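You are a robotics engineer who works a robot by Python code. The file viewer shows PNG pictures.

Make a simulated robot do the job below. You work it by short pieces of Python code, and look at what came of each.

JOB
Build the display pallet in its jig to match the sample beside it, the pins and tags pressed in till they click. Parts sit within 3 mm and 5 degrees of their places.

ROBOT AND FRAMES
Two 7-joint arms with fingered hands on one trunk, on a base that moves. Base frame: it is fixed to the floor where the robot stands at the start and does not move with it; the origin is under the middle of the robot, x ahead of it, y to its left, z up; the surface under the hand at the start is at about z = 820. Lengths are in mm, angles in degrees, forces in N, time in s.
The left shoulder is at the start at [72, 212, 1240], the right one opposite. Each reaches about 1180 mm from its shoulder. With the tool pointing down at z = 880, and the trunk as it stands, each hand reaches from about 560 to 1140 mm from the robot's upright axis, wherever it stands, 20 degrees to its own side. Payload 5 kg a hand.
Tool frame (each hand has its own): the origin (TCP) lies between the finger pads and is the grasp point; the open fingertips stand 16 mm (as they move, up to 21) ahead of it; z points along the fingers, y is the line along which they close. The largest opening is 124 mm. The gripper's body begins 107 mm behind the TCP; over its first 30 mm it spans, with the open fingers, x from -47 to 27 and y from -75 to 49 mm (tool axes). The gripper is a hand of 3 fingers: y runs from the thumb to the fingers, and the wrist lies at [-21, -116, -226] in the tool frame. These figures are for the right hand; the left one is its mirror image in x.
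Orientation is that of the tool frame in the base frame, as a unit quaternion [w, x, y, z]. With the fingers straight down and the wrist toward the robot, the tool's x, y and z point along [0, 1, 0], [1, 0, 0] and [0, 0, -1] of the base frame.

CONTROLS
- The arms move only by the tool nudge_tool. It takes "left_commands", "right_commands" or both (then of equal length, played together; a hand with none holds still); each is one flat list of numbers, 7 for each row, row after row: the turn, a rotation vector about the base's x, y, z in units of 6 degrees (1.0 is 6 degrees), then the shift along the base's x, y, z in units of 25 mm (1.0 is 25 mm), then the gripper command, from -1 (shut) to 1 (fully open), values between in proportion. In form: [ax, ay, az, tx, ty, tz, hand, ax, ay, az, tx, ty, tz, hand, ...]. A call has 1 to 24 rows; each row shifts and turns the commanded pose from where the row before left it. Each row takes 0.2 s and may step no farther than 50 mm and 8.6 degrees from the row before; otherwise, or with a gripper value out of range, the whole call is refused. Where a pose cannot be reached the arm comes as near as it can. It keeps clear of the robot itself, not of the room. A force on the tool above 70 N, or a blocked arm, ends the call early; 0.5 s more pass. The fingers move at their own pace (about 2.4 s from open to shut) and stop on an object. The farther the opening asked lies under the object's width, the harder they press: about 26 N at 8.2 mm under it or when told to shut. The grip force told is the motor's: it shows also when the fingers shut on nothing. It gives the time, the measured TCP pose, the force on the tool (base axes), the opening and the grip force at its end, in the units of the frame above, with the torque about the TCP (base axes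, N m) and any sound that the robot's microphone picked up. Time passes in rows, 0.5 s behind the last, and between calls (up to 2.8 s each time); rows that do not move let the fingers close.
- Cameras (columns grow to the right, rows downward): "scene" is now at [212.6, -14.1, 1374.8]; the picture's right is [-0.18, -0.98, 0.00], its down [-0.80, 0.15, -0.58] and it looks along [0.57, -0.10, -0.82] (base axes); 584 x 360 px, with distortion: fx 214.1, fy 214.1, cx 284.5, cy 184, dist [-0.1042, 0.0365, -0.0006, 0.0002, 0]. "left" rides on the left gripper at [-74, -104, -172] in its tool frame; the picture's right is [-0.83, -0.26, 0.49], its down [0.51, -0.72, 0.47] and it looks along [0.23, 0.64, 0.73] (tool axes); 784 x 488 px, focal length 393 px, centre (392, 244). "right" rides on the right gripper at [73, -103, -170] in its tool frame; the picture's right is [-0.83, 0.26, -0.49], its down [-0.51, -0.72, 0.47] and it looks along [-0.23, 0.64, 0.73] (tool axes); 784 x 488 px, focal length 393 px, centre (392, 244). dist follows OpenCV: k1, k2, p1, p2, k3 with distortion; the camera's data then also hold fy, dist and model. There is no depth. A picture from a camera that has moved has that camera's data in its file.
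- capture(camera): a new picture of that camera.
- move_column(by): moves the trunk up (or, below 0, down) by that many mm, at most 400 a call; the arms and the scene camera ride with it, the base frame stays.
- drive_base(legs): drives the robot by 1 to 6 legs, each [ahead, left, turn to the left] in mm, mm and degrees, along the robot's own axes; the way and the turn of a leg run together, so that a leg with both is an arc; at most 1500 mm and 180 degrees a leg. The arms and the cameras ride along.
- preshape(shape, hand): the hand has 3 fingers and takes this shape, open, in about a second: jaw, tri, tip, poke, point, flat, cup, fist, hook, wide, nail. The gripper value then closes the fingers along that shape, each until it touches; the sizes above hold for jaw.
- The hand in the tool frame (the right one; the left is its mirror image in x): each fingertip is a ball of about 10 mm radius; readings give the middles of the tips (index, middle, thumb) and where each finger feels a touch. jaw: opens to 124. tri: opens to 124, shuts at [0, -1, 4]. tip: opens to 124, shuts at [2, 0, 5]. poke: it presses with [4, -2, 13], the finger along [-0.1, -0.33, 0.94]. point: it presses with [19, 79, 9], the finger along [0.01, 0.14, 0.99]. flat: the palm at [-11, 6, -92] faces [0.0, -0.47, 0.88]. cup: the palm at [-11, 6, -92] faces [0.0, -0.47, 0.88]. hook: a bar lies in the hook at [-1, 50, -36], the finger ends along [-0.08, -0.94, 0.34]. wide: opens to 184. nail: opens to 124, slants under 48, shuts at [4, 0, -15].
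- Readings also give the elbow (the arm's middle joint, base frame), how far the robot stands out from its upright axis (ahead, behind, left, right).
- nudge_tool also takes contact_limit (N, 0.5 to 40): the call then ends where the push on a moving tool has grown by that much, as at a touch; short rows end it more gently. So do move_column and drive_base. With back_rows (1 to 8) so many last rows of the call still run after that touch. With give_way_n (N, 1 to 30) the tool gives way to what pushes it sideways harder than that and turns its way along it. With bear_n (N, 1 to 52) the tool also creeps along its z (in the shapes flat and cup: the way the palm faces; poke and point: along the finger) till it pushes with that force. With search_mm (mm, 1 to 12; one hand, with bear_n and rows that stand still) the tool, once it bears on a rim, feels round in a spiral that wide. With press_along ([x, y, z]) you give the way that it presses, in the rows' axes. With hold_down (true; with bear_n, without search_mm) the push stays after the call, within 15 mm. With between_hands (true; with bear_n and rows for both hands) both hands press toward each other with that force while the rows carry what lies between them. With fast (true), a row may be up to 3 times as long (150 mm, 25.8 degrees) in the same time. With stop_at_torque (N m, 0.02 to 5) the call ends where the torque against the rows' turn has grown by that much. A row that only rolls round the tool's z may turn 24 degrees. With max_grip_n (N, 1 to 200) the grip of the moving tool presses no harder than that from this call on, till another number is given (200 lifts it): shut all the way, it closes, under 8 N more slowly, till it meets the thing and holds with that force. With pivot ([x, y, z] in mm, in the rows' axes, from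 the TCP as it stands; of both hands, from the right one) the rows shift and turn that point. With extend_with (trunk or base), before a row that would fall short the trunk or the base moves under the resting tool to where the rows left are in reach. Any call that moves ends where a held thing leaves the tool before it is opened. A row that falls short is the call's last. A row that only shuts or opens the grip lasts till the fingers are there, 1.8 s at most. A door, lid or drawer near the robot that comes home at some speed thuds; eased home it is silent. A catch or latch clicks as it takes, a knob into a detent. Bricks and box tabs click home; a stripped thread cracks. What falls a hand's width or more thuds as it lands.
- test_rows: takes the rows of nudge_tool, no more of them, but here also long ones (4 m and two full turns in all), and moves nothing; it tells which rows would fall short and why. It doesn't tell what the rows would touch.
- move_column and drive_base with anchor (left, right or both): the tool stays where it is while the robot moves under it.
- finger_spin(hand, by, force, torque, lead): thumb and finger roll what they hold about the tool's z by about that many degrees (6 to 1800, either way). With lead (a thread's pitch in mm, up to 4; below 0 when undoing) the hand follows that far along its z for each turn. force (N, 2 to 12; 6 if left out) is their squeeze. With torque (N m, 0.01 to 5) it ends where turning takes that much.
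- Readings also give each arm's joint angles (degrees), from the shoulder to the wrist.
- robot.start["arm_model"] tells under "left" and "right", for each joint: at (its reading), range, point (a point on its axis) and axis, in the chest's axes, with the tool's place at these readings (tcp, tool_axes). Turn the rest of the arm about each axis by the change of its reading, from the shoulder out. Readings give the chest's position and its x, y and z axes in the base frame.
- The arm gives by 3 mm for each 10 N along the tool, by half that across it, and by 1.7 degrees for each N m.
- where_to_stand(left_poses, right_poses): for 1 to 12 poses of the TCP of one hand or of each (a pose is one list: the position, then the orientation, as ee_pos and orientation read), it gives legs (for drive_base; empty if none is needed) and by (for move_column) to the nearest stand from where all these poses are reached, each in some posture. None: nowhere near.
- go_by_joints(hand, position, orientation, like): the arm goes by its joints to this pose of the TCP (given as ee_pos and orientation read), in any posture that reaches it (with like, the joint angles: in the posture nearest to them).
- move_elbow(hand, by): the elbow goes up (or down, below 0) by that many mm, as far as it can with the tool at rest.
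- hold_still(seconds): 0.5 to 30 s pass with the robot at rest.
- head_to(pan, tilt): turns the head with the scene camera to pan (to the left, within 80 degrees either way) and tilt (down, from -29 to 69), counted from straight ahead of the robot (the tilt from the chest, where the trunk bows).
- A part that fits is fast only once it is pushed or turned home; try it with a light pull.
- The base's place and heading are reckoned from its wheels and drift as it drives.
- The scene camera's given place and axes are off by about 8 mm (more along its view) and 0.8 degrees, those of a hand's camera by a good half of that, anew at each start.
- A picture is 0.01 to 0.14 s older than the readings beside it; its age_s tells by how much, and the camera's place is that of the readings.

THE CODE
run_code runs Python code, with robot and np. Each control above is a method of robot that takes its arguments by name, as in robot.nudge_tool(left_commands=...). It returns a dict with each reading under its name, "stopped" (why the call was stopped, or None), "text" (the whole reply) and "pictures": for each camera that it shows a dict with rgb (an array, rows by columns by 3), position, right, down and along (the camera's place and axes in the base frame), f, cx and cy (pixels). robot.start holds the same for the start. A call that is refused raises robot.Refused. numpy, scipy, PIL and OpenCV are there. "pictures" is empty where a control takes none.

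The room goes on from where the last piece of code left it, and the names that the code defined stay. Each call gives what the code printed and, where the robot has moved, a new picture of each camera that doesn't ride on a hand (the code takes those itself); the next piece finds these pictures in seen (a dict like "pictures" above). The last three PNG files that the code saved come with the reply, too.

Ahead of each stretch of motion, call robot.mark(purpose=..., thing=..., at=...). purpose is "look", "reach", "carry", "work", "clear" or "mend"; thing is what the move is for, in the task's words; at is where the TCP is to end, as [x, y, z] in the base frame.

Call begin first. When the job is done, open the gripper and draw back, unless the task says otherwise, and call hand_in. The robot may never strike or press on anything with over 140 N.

Request:
begin()

```text
The code runs in /workdir/runs/start0.
time: 0.0
left_ee_pos: [734.1, 394.1, 1095.0]
left_orientation: [0.0, 0.707, 0.707, 0.0]
left_wrist_force: [-0.3, 0.2, -0.6]
left_torque: [0.0, 0.01, -0.01]
left_gripper_width: 123.6
left_gripper_force: 0.0
left_shape: jaw
left_fingertips: [[-8.7, 71.7, 4.1], [16.1, 71.5, 4.4], [0.0, -72.3, 1.8]]
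left_joint angles: [69.4, 43.8, -8.2, 109.7, 45.7, -103.6, 19.8]
left_elbow: [330.2, 542.2, 1005.3]
right_ee_pos: [684.9, -217.3, 1064.2]
right_orientation: [0.0, 0.707, 0.707, 0.001]
right_wrist_force: [0.5, -0.1, -0.2]
right_torque: [0.02, -0.03, 0.05]
right_gripper_width: 123.7
right_gripper_force: 0.0
right_shape: jaw
right_fingertips: [[9.1, 71.0, 4.6], [-16.3, 71.5, 5.5], [-0.1, -72.3, 2.7]]
right_joint angles: [85.1, 51.9, -43.8, 123.3, -128.5, 96.2, -127.5]
right_elbow: [353.4, -572.8, 1095.3]
trunk travel left (down, up): [-434.0, 129.0]
robot x, y, heading: [-2.7, -0.1, 0.1]
stands out: [830.0, 260.0, 632.0, 666.0]
chest position: [54.5, -0.2, 1248.7]
chest axes: [[0.89, 0.0, -0.4559], [0.0, 1.0, 0.0], [0.4559, 0.0, 0.89]]
head pan, tilt: [-10.4, 54.6]
at 0 s; pictures: scene
```

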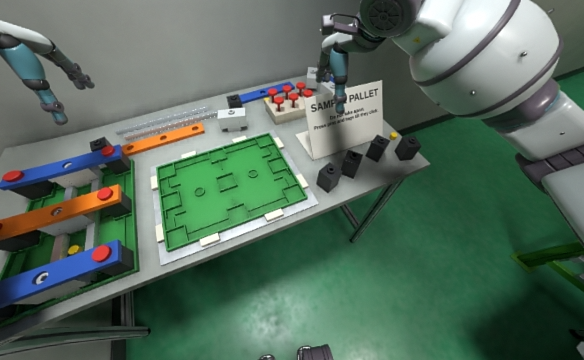

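```python
from PIL import Image
import cv2, json
print(robot.start.keys())
def save(p,name,scale=1):
    im=Image.fromarray(p['rgb'])
    if scale!=1: im=im.resize((int(im.width*scale),int(im.height*scale)),Image.LANCZOS)
    im.save(name)
P={}
for c in ['scene','left','right']:
    r=robot.capture(camera=c)
    p=r['pictures'][c]; P[c+'0']=p
    print(c,{k:v for k,v in p.items() if k!='rgb'})
    save(p,c+'0.png',3 if c=='scene' else 2)
print(robot.start['arm_model'])
print(r['text'])
```

```text
dict_keys(['stopped', 'text', 'time', 'left_ee_pos', 'left_orientation', 'left_wrist_force', 'left_torque', 'left_gripper_width', 'left_gripper_force', 'left_shape', 'left_fingertips', 'left_joint angles', 'left_elbow', 'right_ee_pos', 'right_orientation', 'right_wrist_force', 'right_torque', 'right_gripper_width', 'right_gripper_force', 'right_shape', 'right_fingertips', 'right_joint angles', 'right_elbow', 'trunk travel left (down, up)', 'robot x, y, heading', 'stands out', 'chest position', 'chest axes', 'head pan, tilt', 'pictures', 'arm_model'])
scene {'position': array([ 212.6,  -14.1, 1374.8]), 'right': array([-0.1804, -0.9836,  0.    ]), 'down': array([-0.8022,  0.1471, -0.5786]), 'along': array([ 0.5691, -0.1044, -0.8156]), 'f': 214.1, 'cx': 284.5, 'cy': 184.0, 'fy': 214.1, 'dist': array([-0.1042,  0.0365, -0.0006,  0.0002,  0.    ]), 'model': 'radial', 'age_s': 0.077}
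left {'position': array([ 631.1,  321. , 1265.1]), 'right': array([-0.2618, -0.8306, -0.4915]), 'down': array([-0.722 ,  0.5065, -0.4713]), 'along': array([ 0.6404,  0.2315, -0.7323]), 'f': 392.7, 'cx': 392.0, 'cy': 244.0, 'age_s': 0.099}
right {'position': array([ 582.7, -145.7, 1234.8]), 'right': array([ 0.2611, -0.8305,  0.492 ]), 'down': array([-0.721 , -0.5067, -0.4727]), 'along': array([ 0.6418, -0.2313, -0.7312]), 'f': 392.7, 'cx': 392.0, 'cy': 244.0, 'age_s': 0.1}
{'left': {'at': [69.35, 43.84, -8.16, 109.65, 45.71, -103.57, 19.84], 'range': [[-66.0, 170.0], [-23.0, 147.0], [-147.0, 147.0], [2.0, 144.0], [-164.0, 164.0], [-115.0, 115.0], [-172.0, 172.0]], 'point': [[20.0, 127.9, 0.0], [20.0, 211.7, 0.0], [116.9, 311.1, -36.5], [358.7, 539.4, -89.6], [413.5, 515.1, 43.3], [470.0, 416.2, 321.1], [519.5, 416.2, 297.1]], 'axis': [[0.0, -1.0, 0.0], [0.3526, 0.0, 0.9358], [-0.6749, -0.6927, 0.2543], [0.5916, -0.7139, -0.3746], [-0.1883, 0.3294, -0.9252], [-0.148, -0.9408, -0.3048], [-0.8996, 0.0, 0.4368]], 'slides': [False, False, False, False, False, False, False], 'tcp': [675.8, 394.8, 173.1], 'tool_axes': [[-0.0002, 1.0, -0.0005], [0.8902, 0.0004, 0.4556], [0.4556, -0.0003, -0.8902]]}, 'right': {'at': [85.11, 51.87, -43.77, 123.27, -128.54, 96.15, -127.51], 'range': [[-66.0, 170.0], [-23.0, 147.0], [-147.0, 147.0], [2.0, 144.0], [-164.0, 164.0], [-115.0, 115.0], [-172.0, 172.0]], 'point': [[20.0, -128.0, 0.0], [20.0, -211.7, 0.0], [108.3, -324.6, -7.6], [336.0, -572.7, -1.0], [390.0, -476.5, 94.3], [440.2, -239.7, 272.0], [489.7, -239.7, 248.0]], 'axis': [[0.0, -1.0, 0.0], [-0.0852, 0.0, -0.9964], [0.6152, -0.7866, -0.0526], [-0.507, -0.4458, 0.7377], [0.1673, 0.7886, 0.5917], [-0.3454, 0.609, -0.714], [0.9002, -0.0001, -0.4356]], 'slides': [False, False, False, False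, False, False, False], 'tcp': [646.2, -218.4, 124.2], 'tool_axes': [[0.0001, 1.0, 0.0], [0.8896, -0.0001, 0.4568], [0.4568, -0.0001, -0.8896]]}}
taken
at 0 s; pictures: scene0.png, left0.png, right0.png
```

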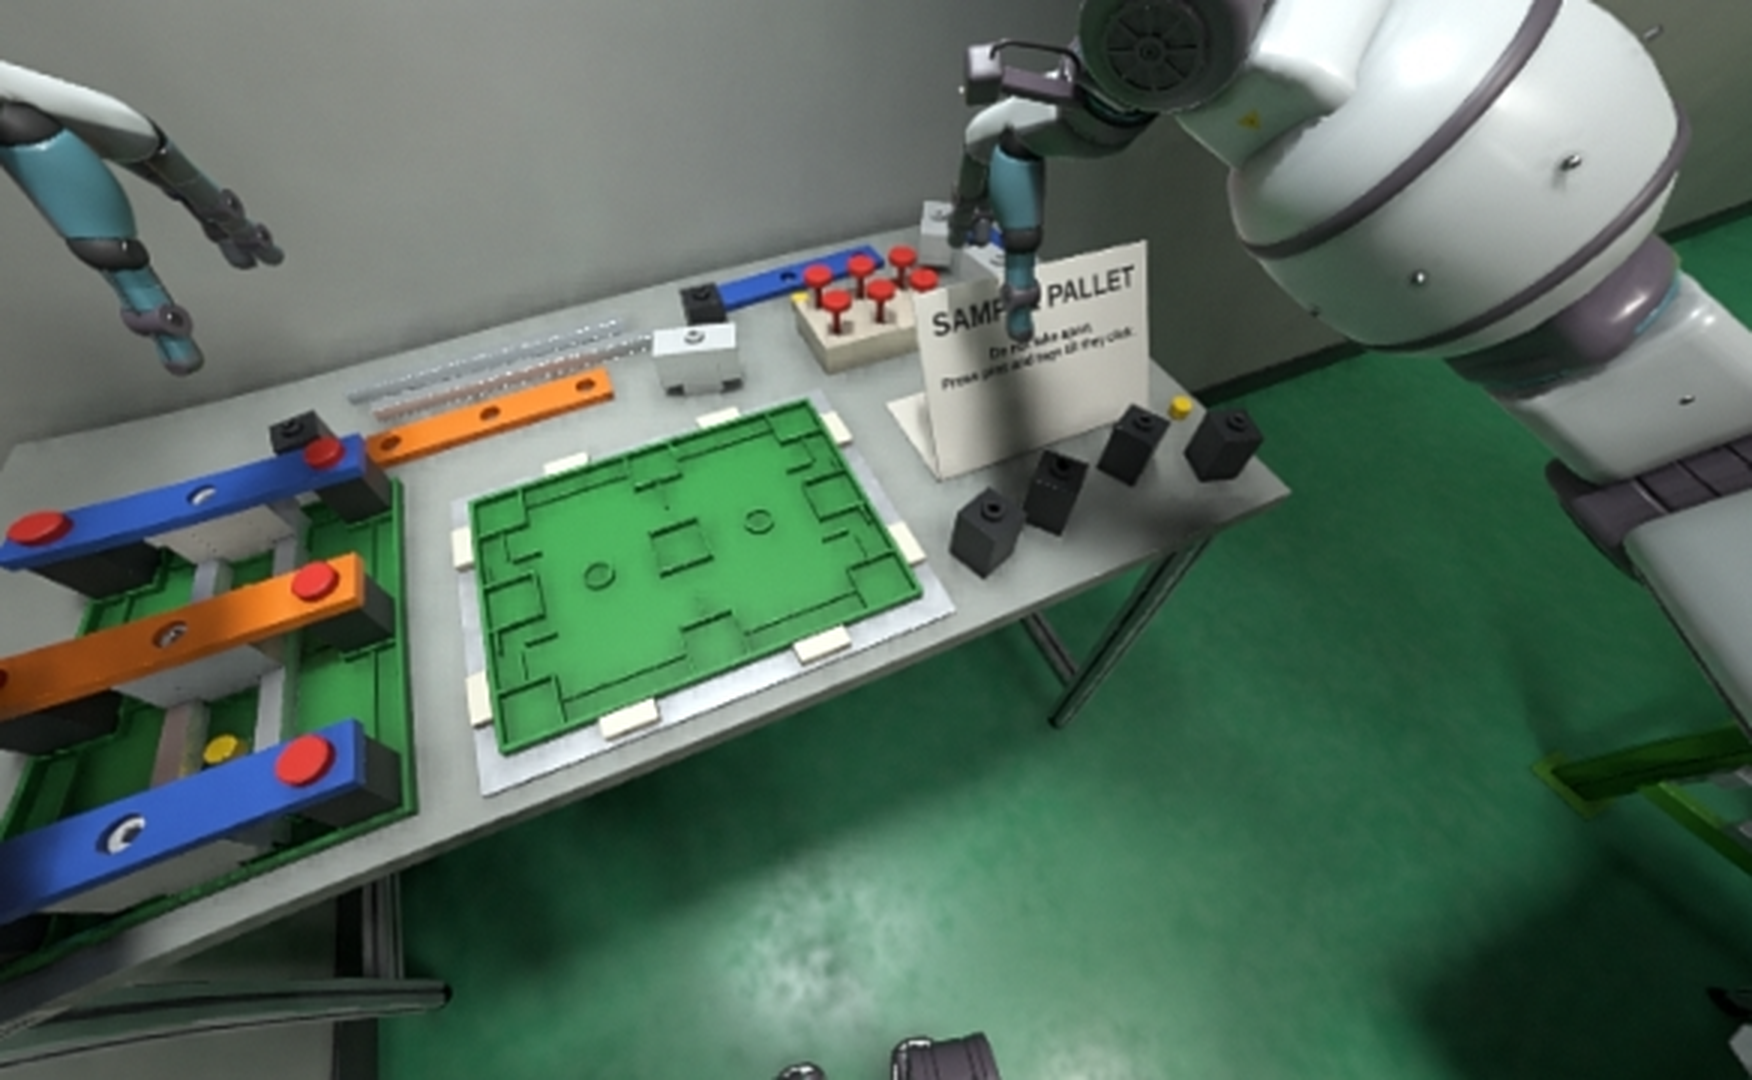

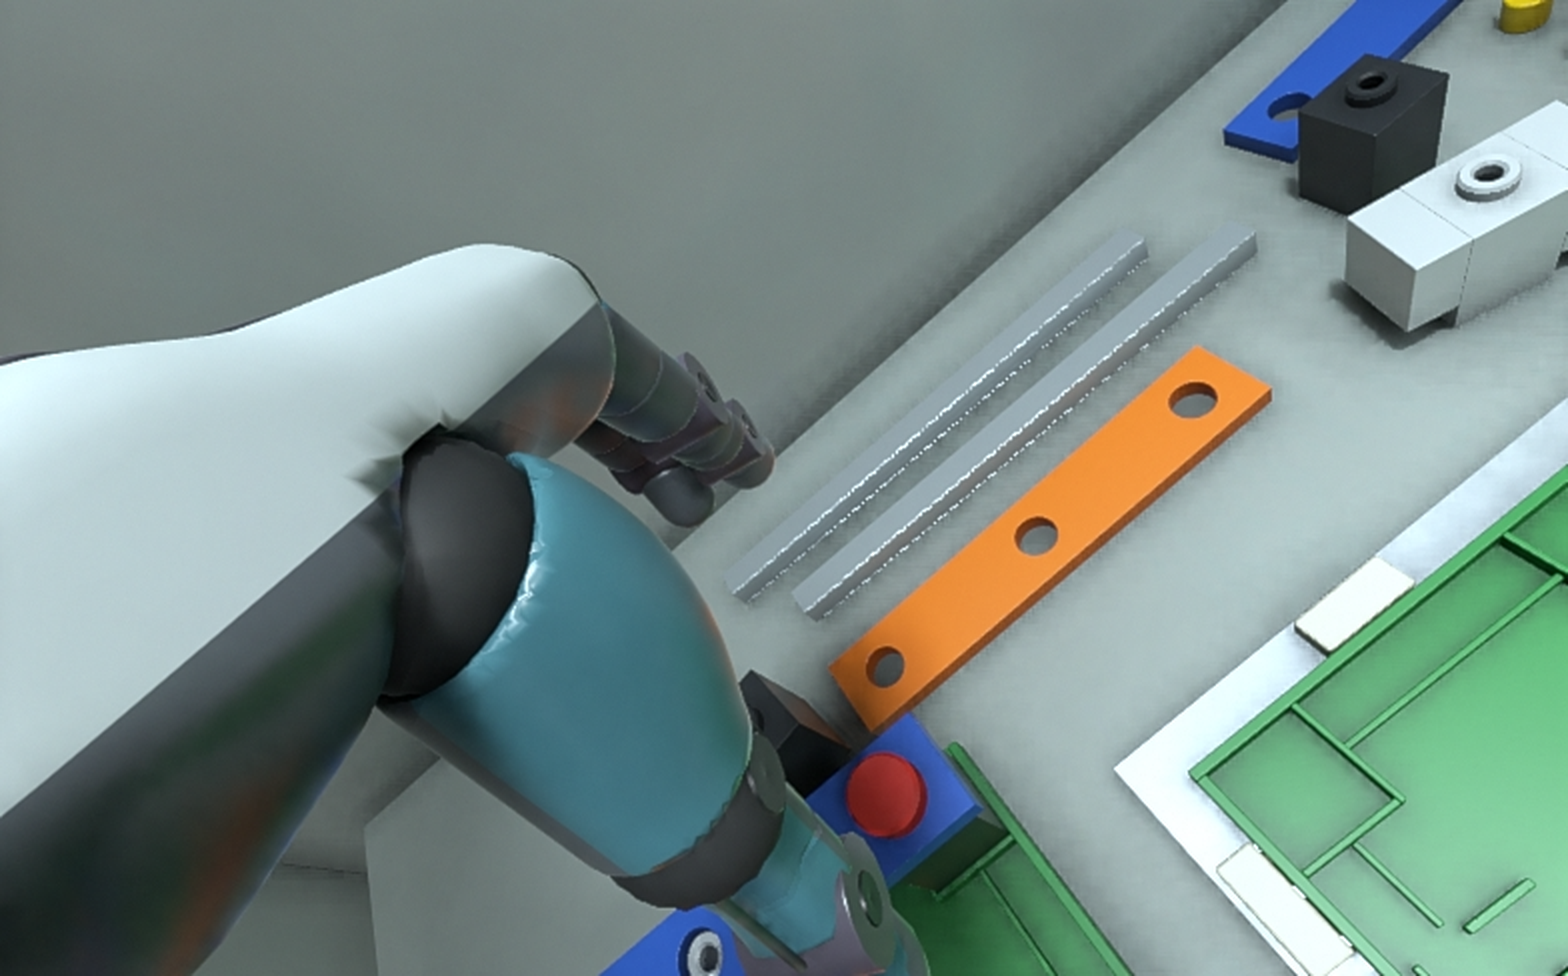

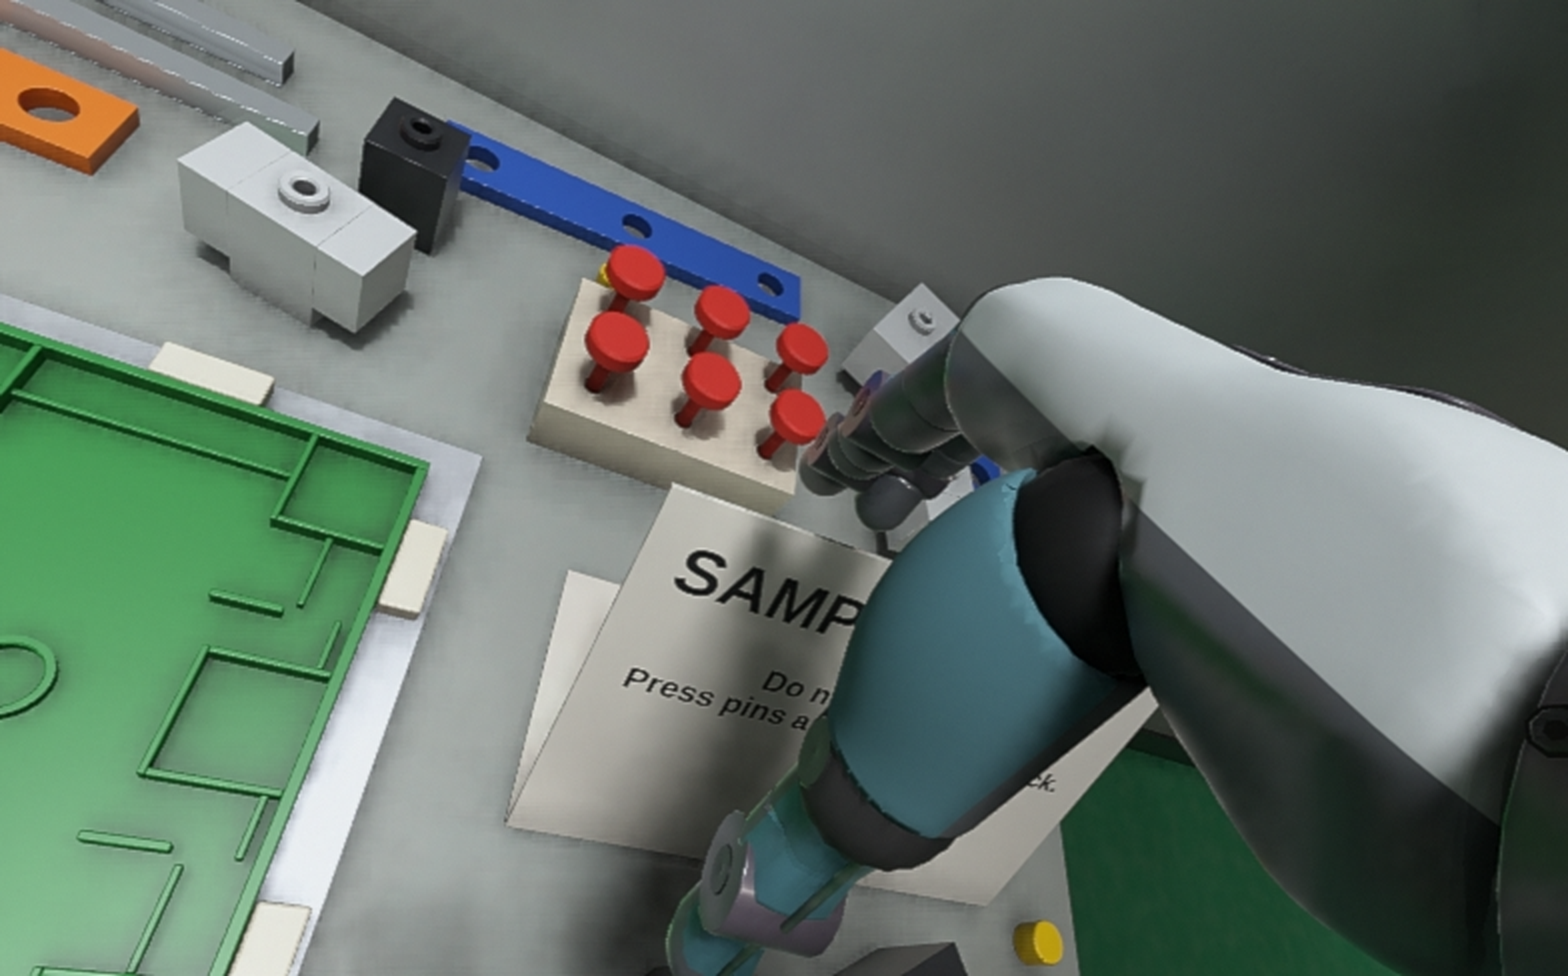

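```python
def ray(p,u,v):
    if 'dist' in p and p.get('dist') is not None:
        K=np.array([[p['f'],0,p['cx']],[0,p.get('fy',p['f']),p['cy']],[0,0,1.]])
        x,y=cv2.undistortPoints(np.array([[[u,v]]],float),K,np.array(p['dist'],float),None,None,None) [0,0] if False else cv2.undistortPointsIter(np.array([[[u,v]]],float),K,np.array(p['dist'],float),None,None,(cv2.TERM_CRITERIA_COUNT|cv2.TERM_CRITERIA_EPS,50,1e-9))[0,0]
    else:
        x,y=(u-p['cx'])/p['f'],(v-p['cy'])/p['f']
    d=np.array(p['right'])*x+np.array(p['down'])*y+np.array(p['along'])
    return np.array(p['position'],float),d/np.linalg.norm(d)
def onz(p,u,v,z):
    o,d=ray(p,u,v); return o+d*(z-o[2])/d[2]
def proj(p,X):
    X=np.asarray(X,float); D=X-np.array(p['position'])
    zc=D@np.array(p['along']); x=D@np.array(p['right'])/zc; y=D@np.array(p['down'])/zc
    if 'dist' in p and p.get('dist') is not None:
        k1,k2,p1,p2,k3=p['dist']; r2=x*x+y*y; g=1+k1*r2+k2*r2**2+k3*r2**3
        x,y=x*g+2*p1*x*y+p2*(r2+2*x*x), y*g+p1*(r2+2*y*y)+2*p2*x*y
    return np.stack([x*p['f']+p['cx'], y*p.get('fy',p['f'])+p['cy']],-1)
def tri(obs):
    A=np.zeros((3,3));b=np.zeros(3);L=[]
    for p,u,v in obs:
        o,d=ray(p,u,v); M=np.eye(3)-np.outer(d,d); A+=M;b+=M@o;L.append((o,M))
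    X=np.linalg.solve(A,b); return X,[round(float(np.linalg.norm(M@(X-o))),1) for o,M in L]
def ortho(p,z,xr,yr,s=2,name=None,grid=50):
    # top view: up = +x, left = +y
    xs=np.arange(xr[1],xr[0],-1/s); ys=np.arange(yr[1],yr[0],-1/s)
    Xg,Yg=np.meshgrid(xs,ys,indexing='ij')
    uv=proj(p,np.stack([Xg,Yg,np.full_like(Xg,z)],-1)).astype(np.float32)
    im=cv2.remap(p['rgb'],uv[...,0],uv[...,1],cv2.INTER_CUBIC)
    im=np.ascontiguousarray(im)
    if grid:
        ov=im.copy()
        for x in range(int(np.ceil(xr[0]/grid))*grid,int(xr[1])+1,grid):
            r=int(round((xr[1]-x)*s)); cv2.line(ov,(0,r),(im.shape[1],r),(255,0,255),1); cv2.putText(im,str(x),(2,r-2),0,0.45,(255,255,0),1);cv2.putText(ov,str(x),(2,r-2),0,0.45,(255,255,0),1)
        for y in range(int(np.ceil(yr[0]/grid))*grid,int(yr[1])+1,grid):
            c=int(round((yr[1]-y)*s)); cv2.line(ov,(c,0),(c,im.shape[0]),(255,0,255),1); cv2.putText(im,str(y),(c+2,12),0,0.45,(255,255,0),1);cv2.putText(ov,str(y),(c+2,12),0,0.45,(255,255,0),1)
        im=cv2.addWeighted(im,0.7,ov,0.3,0)
    if name: Image.fromarray(im).save(name)
    return im
def crop(p,box,s,name):
    im=Image.fromarray(p['rgb']).crop(box); im.resize((int(im.width*s),int(im.height*s)),Image.BICUBIC).save(name)
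def cap(c,key):
    p=robot.capture(camera=c)['pictures'][c]; P[key]=p; return p
np.set_printoptions(precision=1,suppress=True)
robot.mark(purpose='look',thing='sample pallet',at=[684.9,-217.3,1064.2])
r=robot.head_to(pan=40,tilt=50)
print(r['text'])
p=cap('scene','scene1'); save(p,'s1.png',3)
ortho(P['scene0'],820,(300,1100),(-600,600),1.3,'o0.png')
```

```text
time: 1.6
left_ee_pos: [734.1, 394.1, 1095.0]
left_orientation: [0.0, 0.707, 0.707, 0.0]
left_wrist_force: [-0.6, -0.7, 0.7]
left_torque: [-0.03, -0.02, 0.03]
left_gripper_width: 123.6
left_gripper_force: 0.0
left_shape: jaw
left_fingertips: [[-8.7, 71.7, 4.1], [16.1, 71.5, 4.4], [0.0, -72.3, 1.8]]
left_joint angles: [69.4, 43.8, -8.2, 109.7, 45.7, -103.6, 19.8]
left_elbow: [330.2, 542.2, 1005.3]
right_ee_pos: [684.9, -217.4, 1064.2]
right_orientation: [0.0, 0.707, 0.707, 0.001]
right_wrist_force: [-0.2, -0.1, -0.4]
right_torque: [-0.03, 0.0, -0.02]
right_gripper_width: 123.8
right_gripper_force: 0.0
right_shape: jaw
right_fingertips: [[9.1, 71.0, 4.6], [-16.3, 71.5, 5.5], [-0.1, -72.3, 2.7]]
right_joint angles: [85.1, 51.9, -43.8, 123.3, -128.5, 96.2, -127.5]
right_elbow: [353.4, -572.8, 1095.3]
trunk travel left (down, up): [-434.0, 129.0]
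robot x, y, heading: [-2.7, -0.1, 0.1]
stands out: [830.0, 260.0, 632.0, 666.0]
chest position: [54.5, -0.2, 1248.7]
chest axes: [[0.89, 0.0, -0.4559], [0.0, 1.0, 0.0], [0.4559, 0.0, 0.89]]
head pan, tilt: [39.9, 50.0]
at 2 s; pictures: scene, s1.png, o0.png
```

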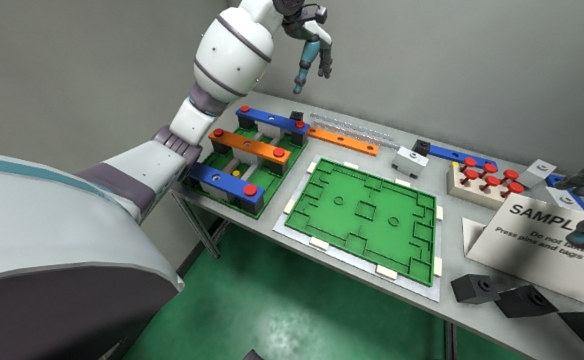

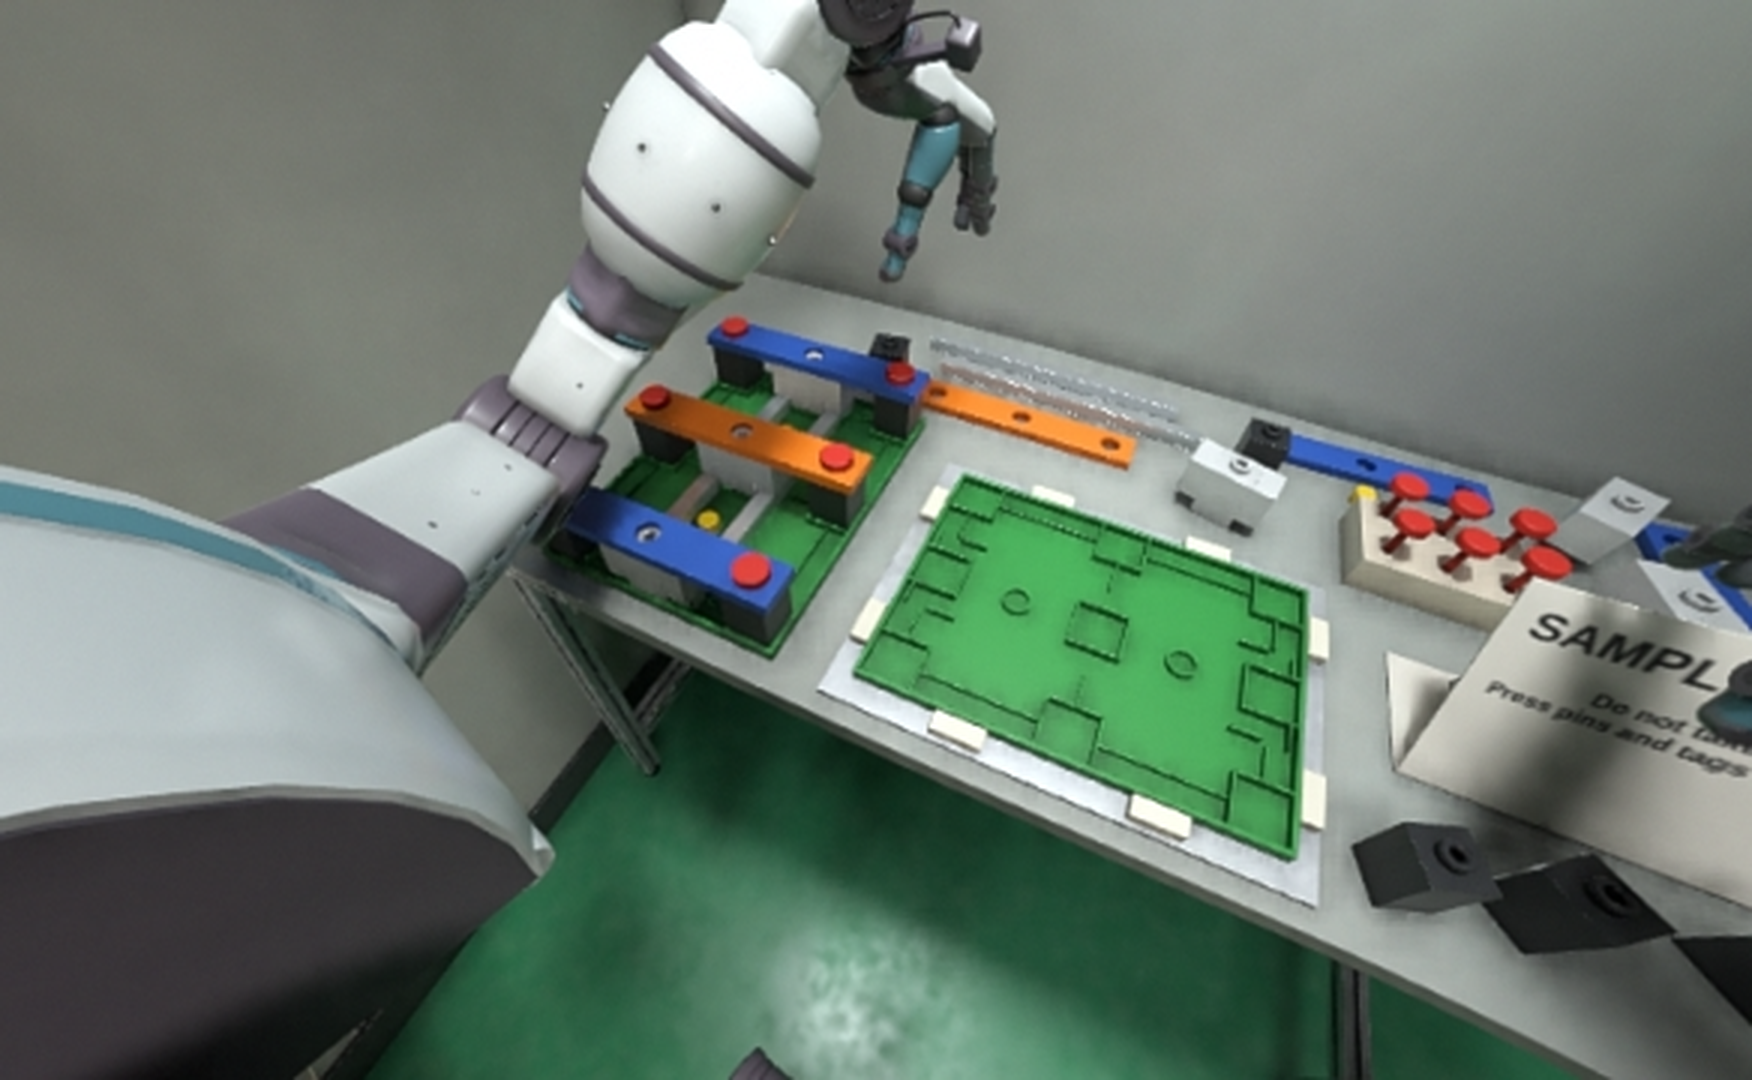

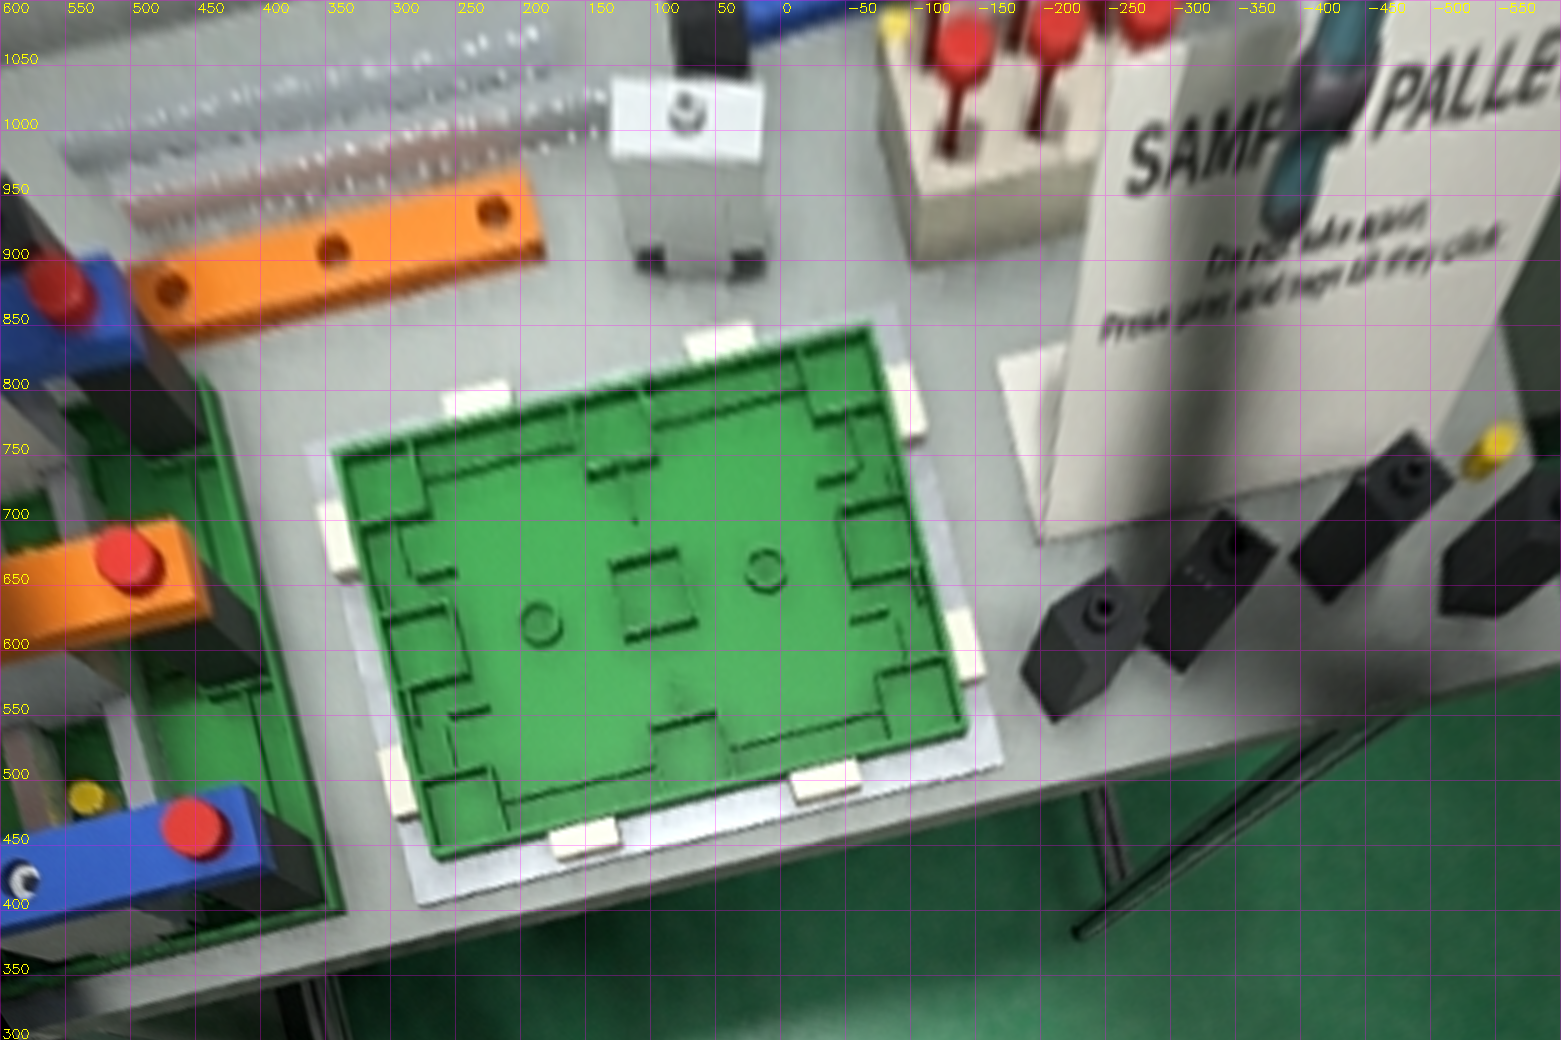

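```python
ortho(P['scene1'],822,(250,1200),(200,900),1.5,'o1.png')
crop(P['scene1'],(160,90,330,230),9,'c1.png')
ortho(P['scene1'],820,(400,1300),(-700,300),1.4,'o2.png')
# triangulate a few things left/right
L=P['left0'];R=P['right0']
print('white boss',tri([(L,1489/2,173/2),(R,304/2,187/2)]))
print('black boss',tri([(L,1372/2,82/2),(R,423/2,126/2)]))
print('orange hole',tri([(L,1193/2,399/2),(R,49/2,103/2)]))
print('orange corner',tri([(L,1271/2,388/2),(R,91/2,156/2)]))
print('orange corner',tri([(L,1200/2,346/2),(R,139/2,105/2)]))
```

```text
white boss (array([895.3,  46.9, 887.3]), [2.1, 2.1])
black boss (array([987.8,  35.3, 887.6]), [2.7, 2.7])
orange hole (array([908.9, 198.2, 819.7]), [1.2, 1.2])
orange corner (array([891. , 162.3, 819.4]), [0.1, 0.1])
orange corner (array([940.3, 174.1, 820.4]), [0.6, 0.6])
at 2 s; pictures: o1.png, c1.png, o2.png
```

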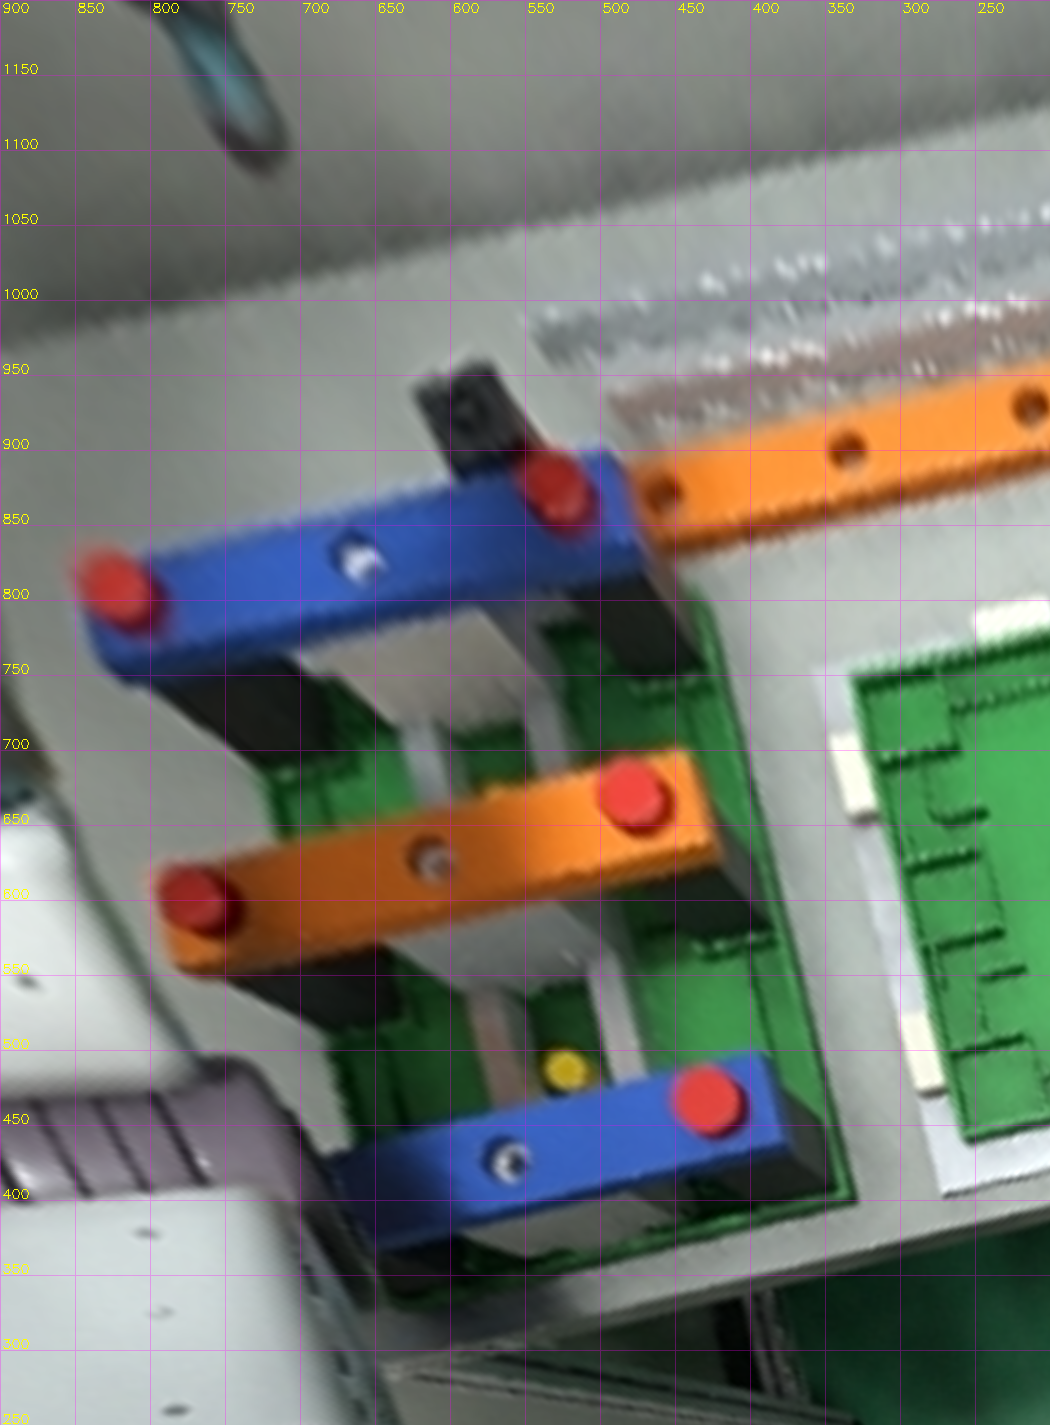

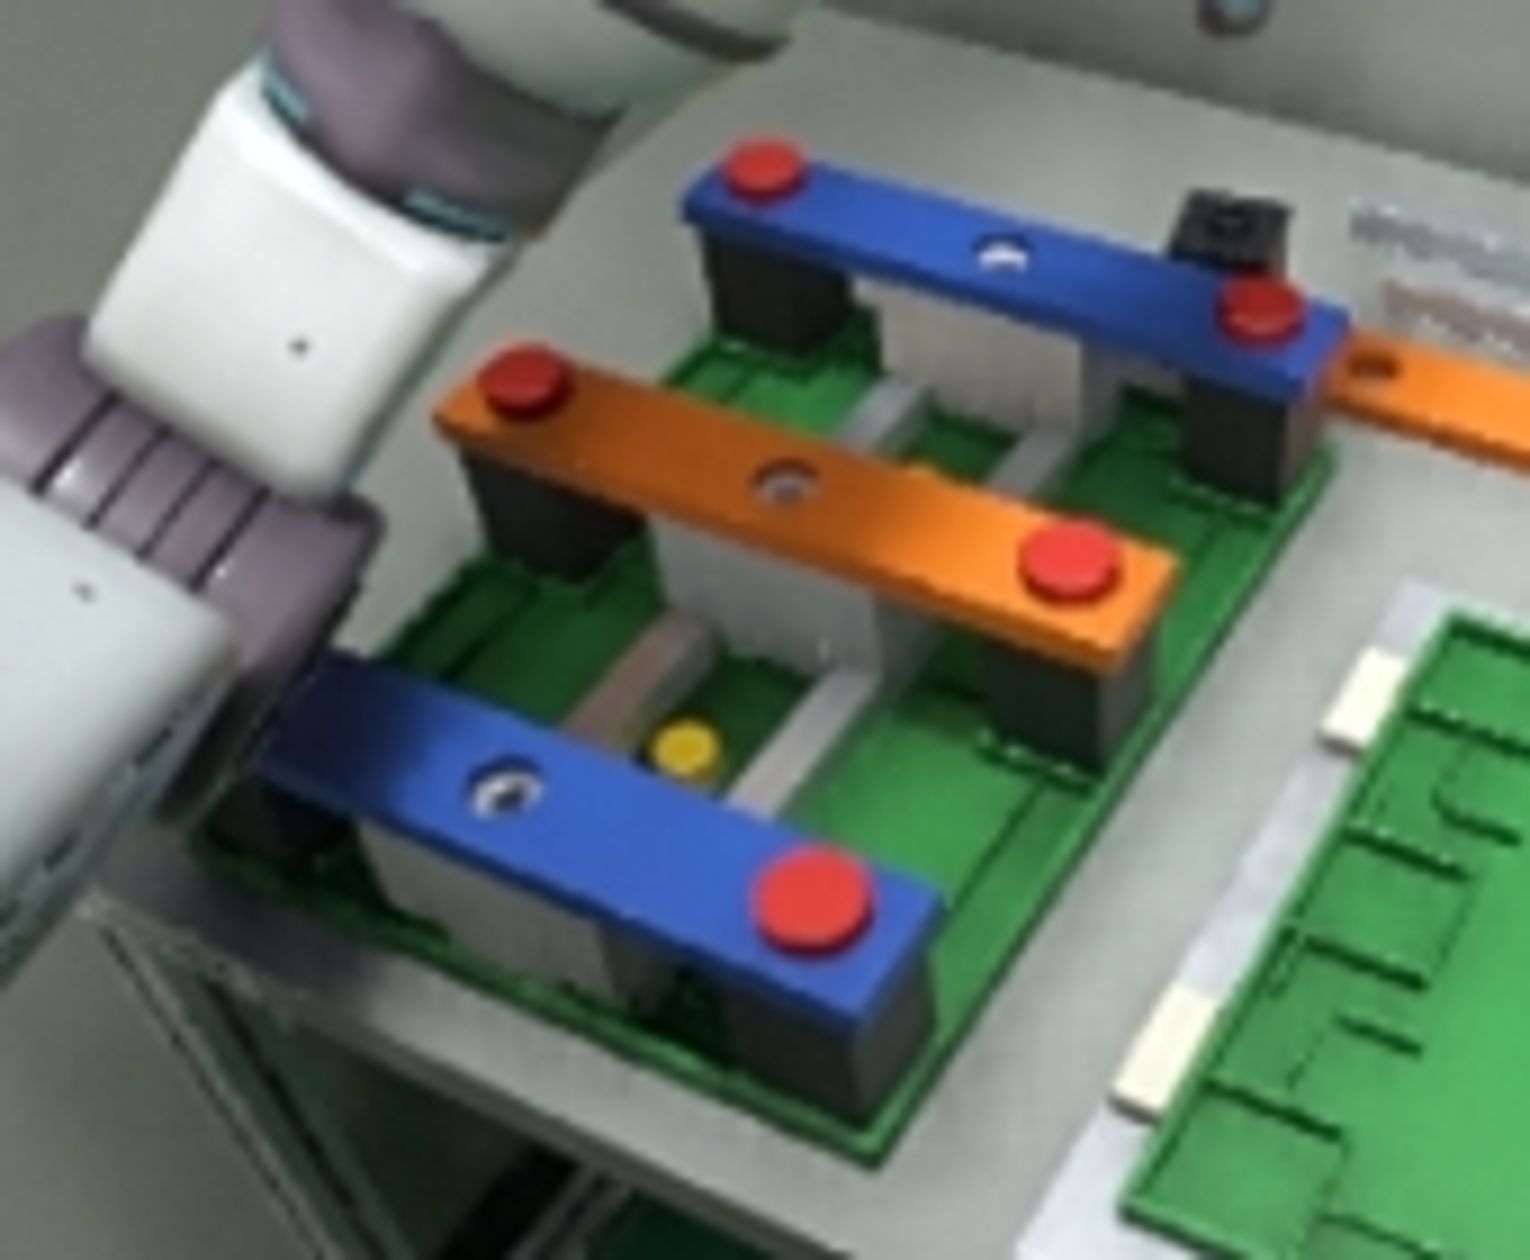

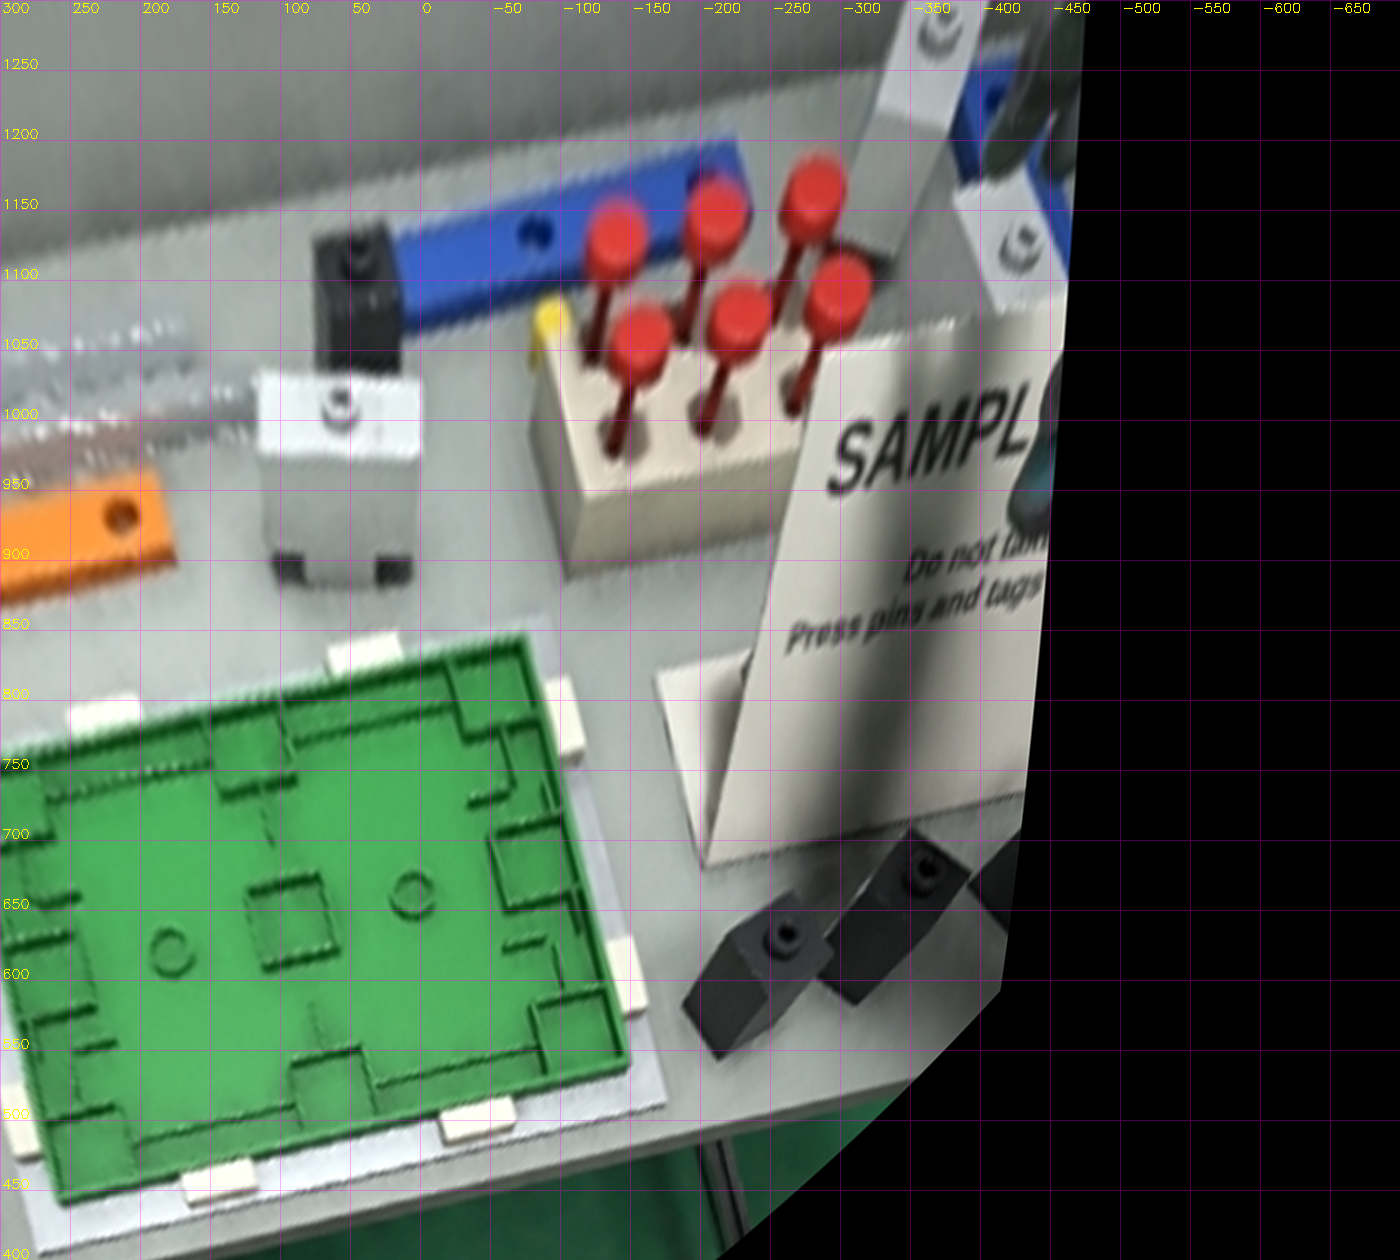

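```python
from scipy.spatial.transform import Rotation as Ro
def Rdown(psi):
    a=np.radians(psi); y=np.array([np.cos(a),np.sin(a),0]); z=np.array([0,0,-1.]); return np.stack([np.cross(y,z),y,z],1)
def q_of(Rm):
    q=Ro.from_matrix(Rm).as_quat(); return [q[3],q[0],q[1],q[2]]
def R_of(q): return Ro.from_quat([q[1],q[2],q[3],q[0]]).as_matrix()
S=r
def reach(hand,pos,psi,Rm=None):
    Rm=Rdown(psi) if Rm is None else Rm
    pose=list(map(float,pos))+list(map(float,q_of(Rm)))
    return robot.where_to_stand(**{hand+'_poses':[pose]})
print(reach('right',[520,70,870],13))
def trow(hand,pos,psi):
    p0=np.array(S[hand+'_ee_pos']);R0=R_of(S[hand+'_orientation'])
    rv=Ro.from_matrix(Rdown(psi)@R0.T).as_rotvec(degrees=True)
    return robot.test_rows(**{hand+'_commands':list(rv/6)+list((np.array(pos)-p0)/25)+[1]})
print(trow('right',[520,70,870],13))
print(trow('right',[520,70,870],103))
ortho(P['left0'],812,(600,1200),(-150,600),2,'o1.png')
ortho(P['right0'],812,(550,1300),(-600,250),1.8,'o2.png')
```

```text
{'stopped': None, 'text': 'legs: []\nby: 0.0', 'legs': [], 'by': 0.0, 'pictures': {}}
{'stopped': None, 'text': 'every row is in reach\nright fingertips at the last pose, as now bent (base frame): [[588.0, 94.0, 867.0], [595.0, 70.0, 866.0], [451.0, 53.0, 869.0]]', 'every row is in reach': '', 'right fingertips at the last pose, as now bent (base frame)': [[588.0, 94.0, 867.0], [595.0, 70.0, 866.0], [451.0, 53.0, 869.0]], 'pictures': {}}
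{'stopped': None, 'text': 'right hand would fall short: row 1 (row 1: joint 7 at its end (1 is at the shoulder); short by 105.0 mm and 29.0 degrees; another posture of the arm reaches the last pose; with extend_with the robot looks for a place from which the rows are in reach)\nright fingertips at the last pose, as now bent (base frame): [[496.0, 136.0, 867.0], [520.0, 143.0, 866.0], [537.0, -1.0, 869.0]]', 'right hand would fall short': 'row 1 (row 1: joint 7 at its end (1 is at the shoulder); short by 105.0 mm and 29.0 degrees; another posture of the arm reaches the last pose; with extend_with the robot looks for a place from which the rows are in reach)', 'right fingertips at the last pose, as now bent (base frame)': [[496.0, 136.0, 867.0], [520.0, 143.0, 866.0], [537.0, -1.0, 869.0]], 'pictures': {}}
at 2 s; pictures: scene, o1.png, o2.png
```

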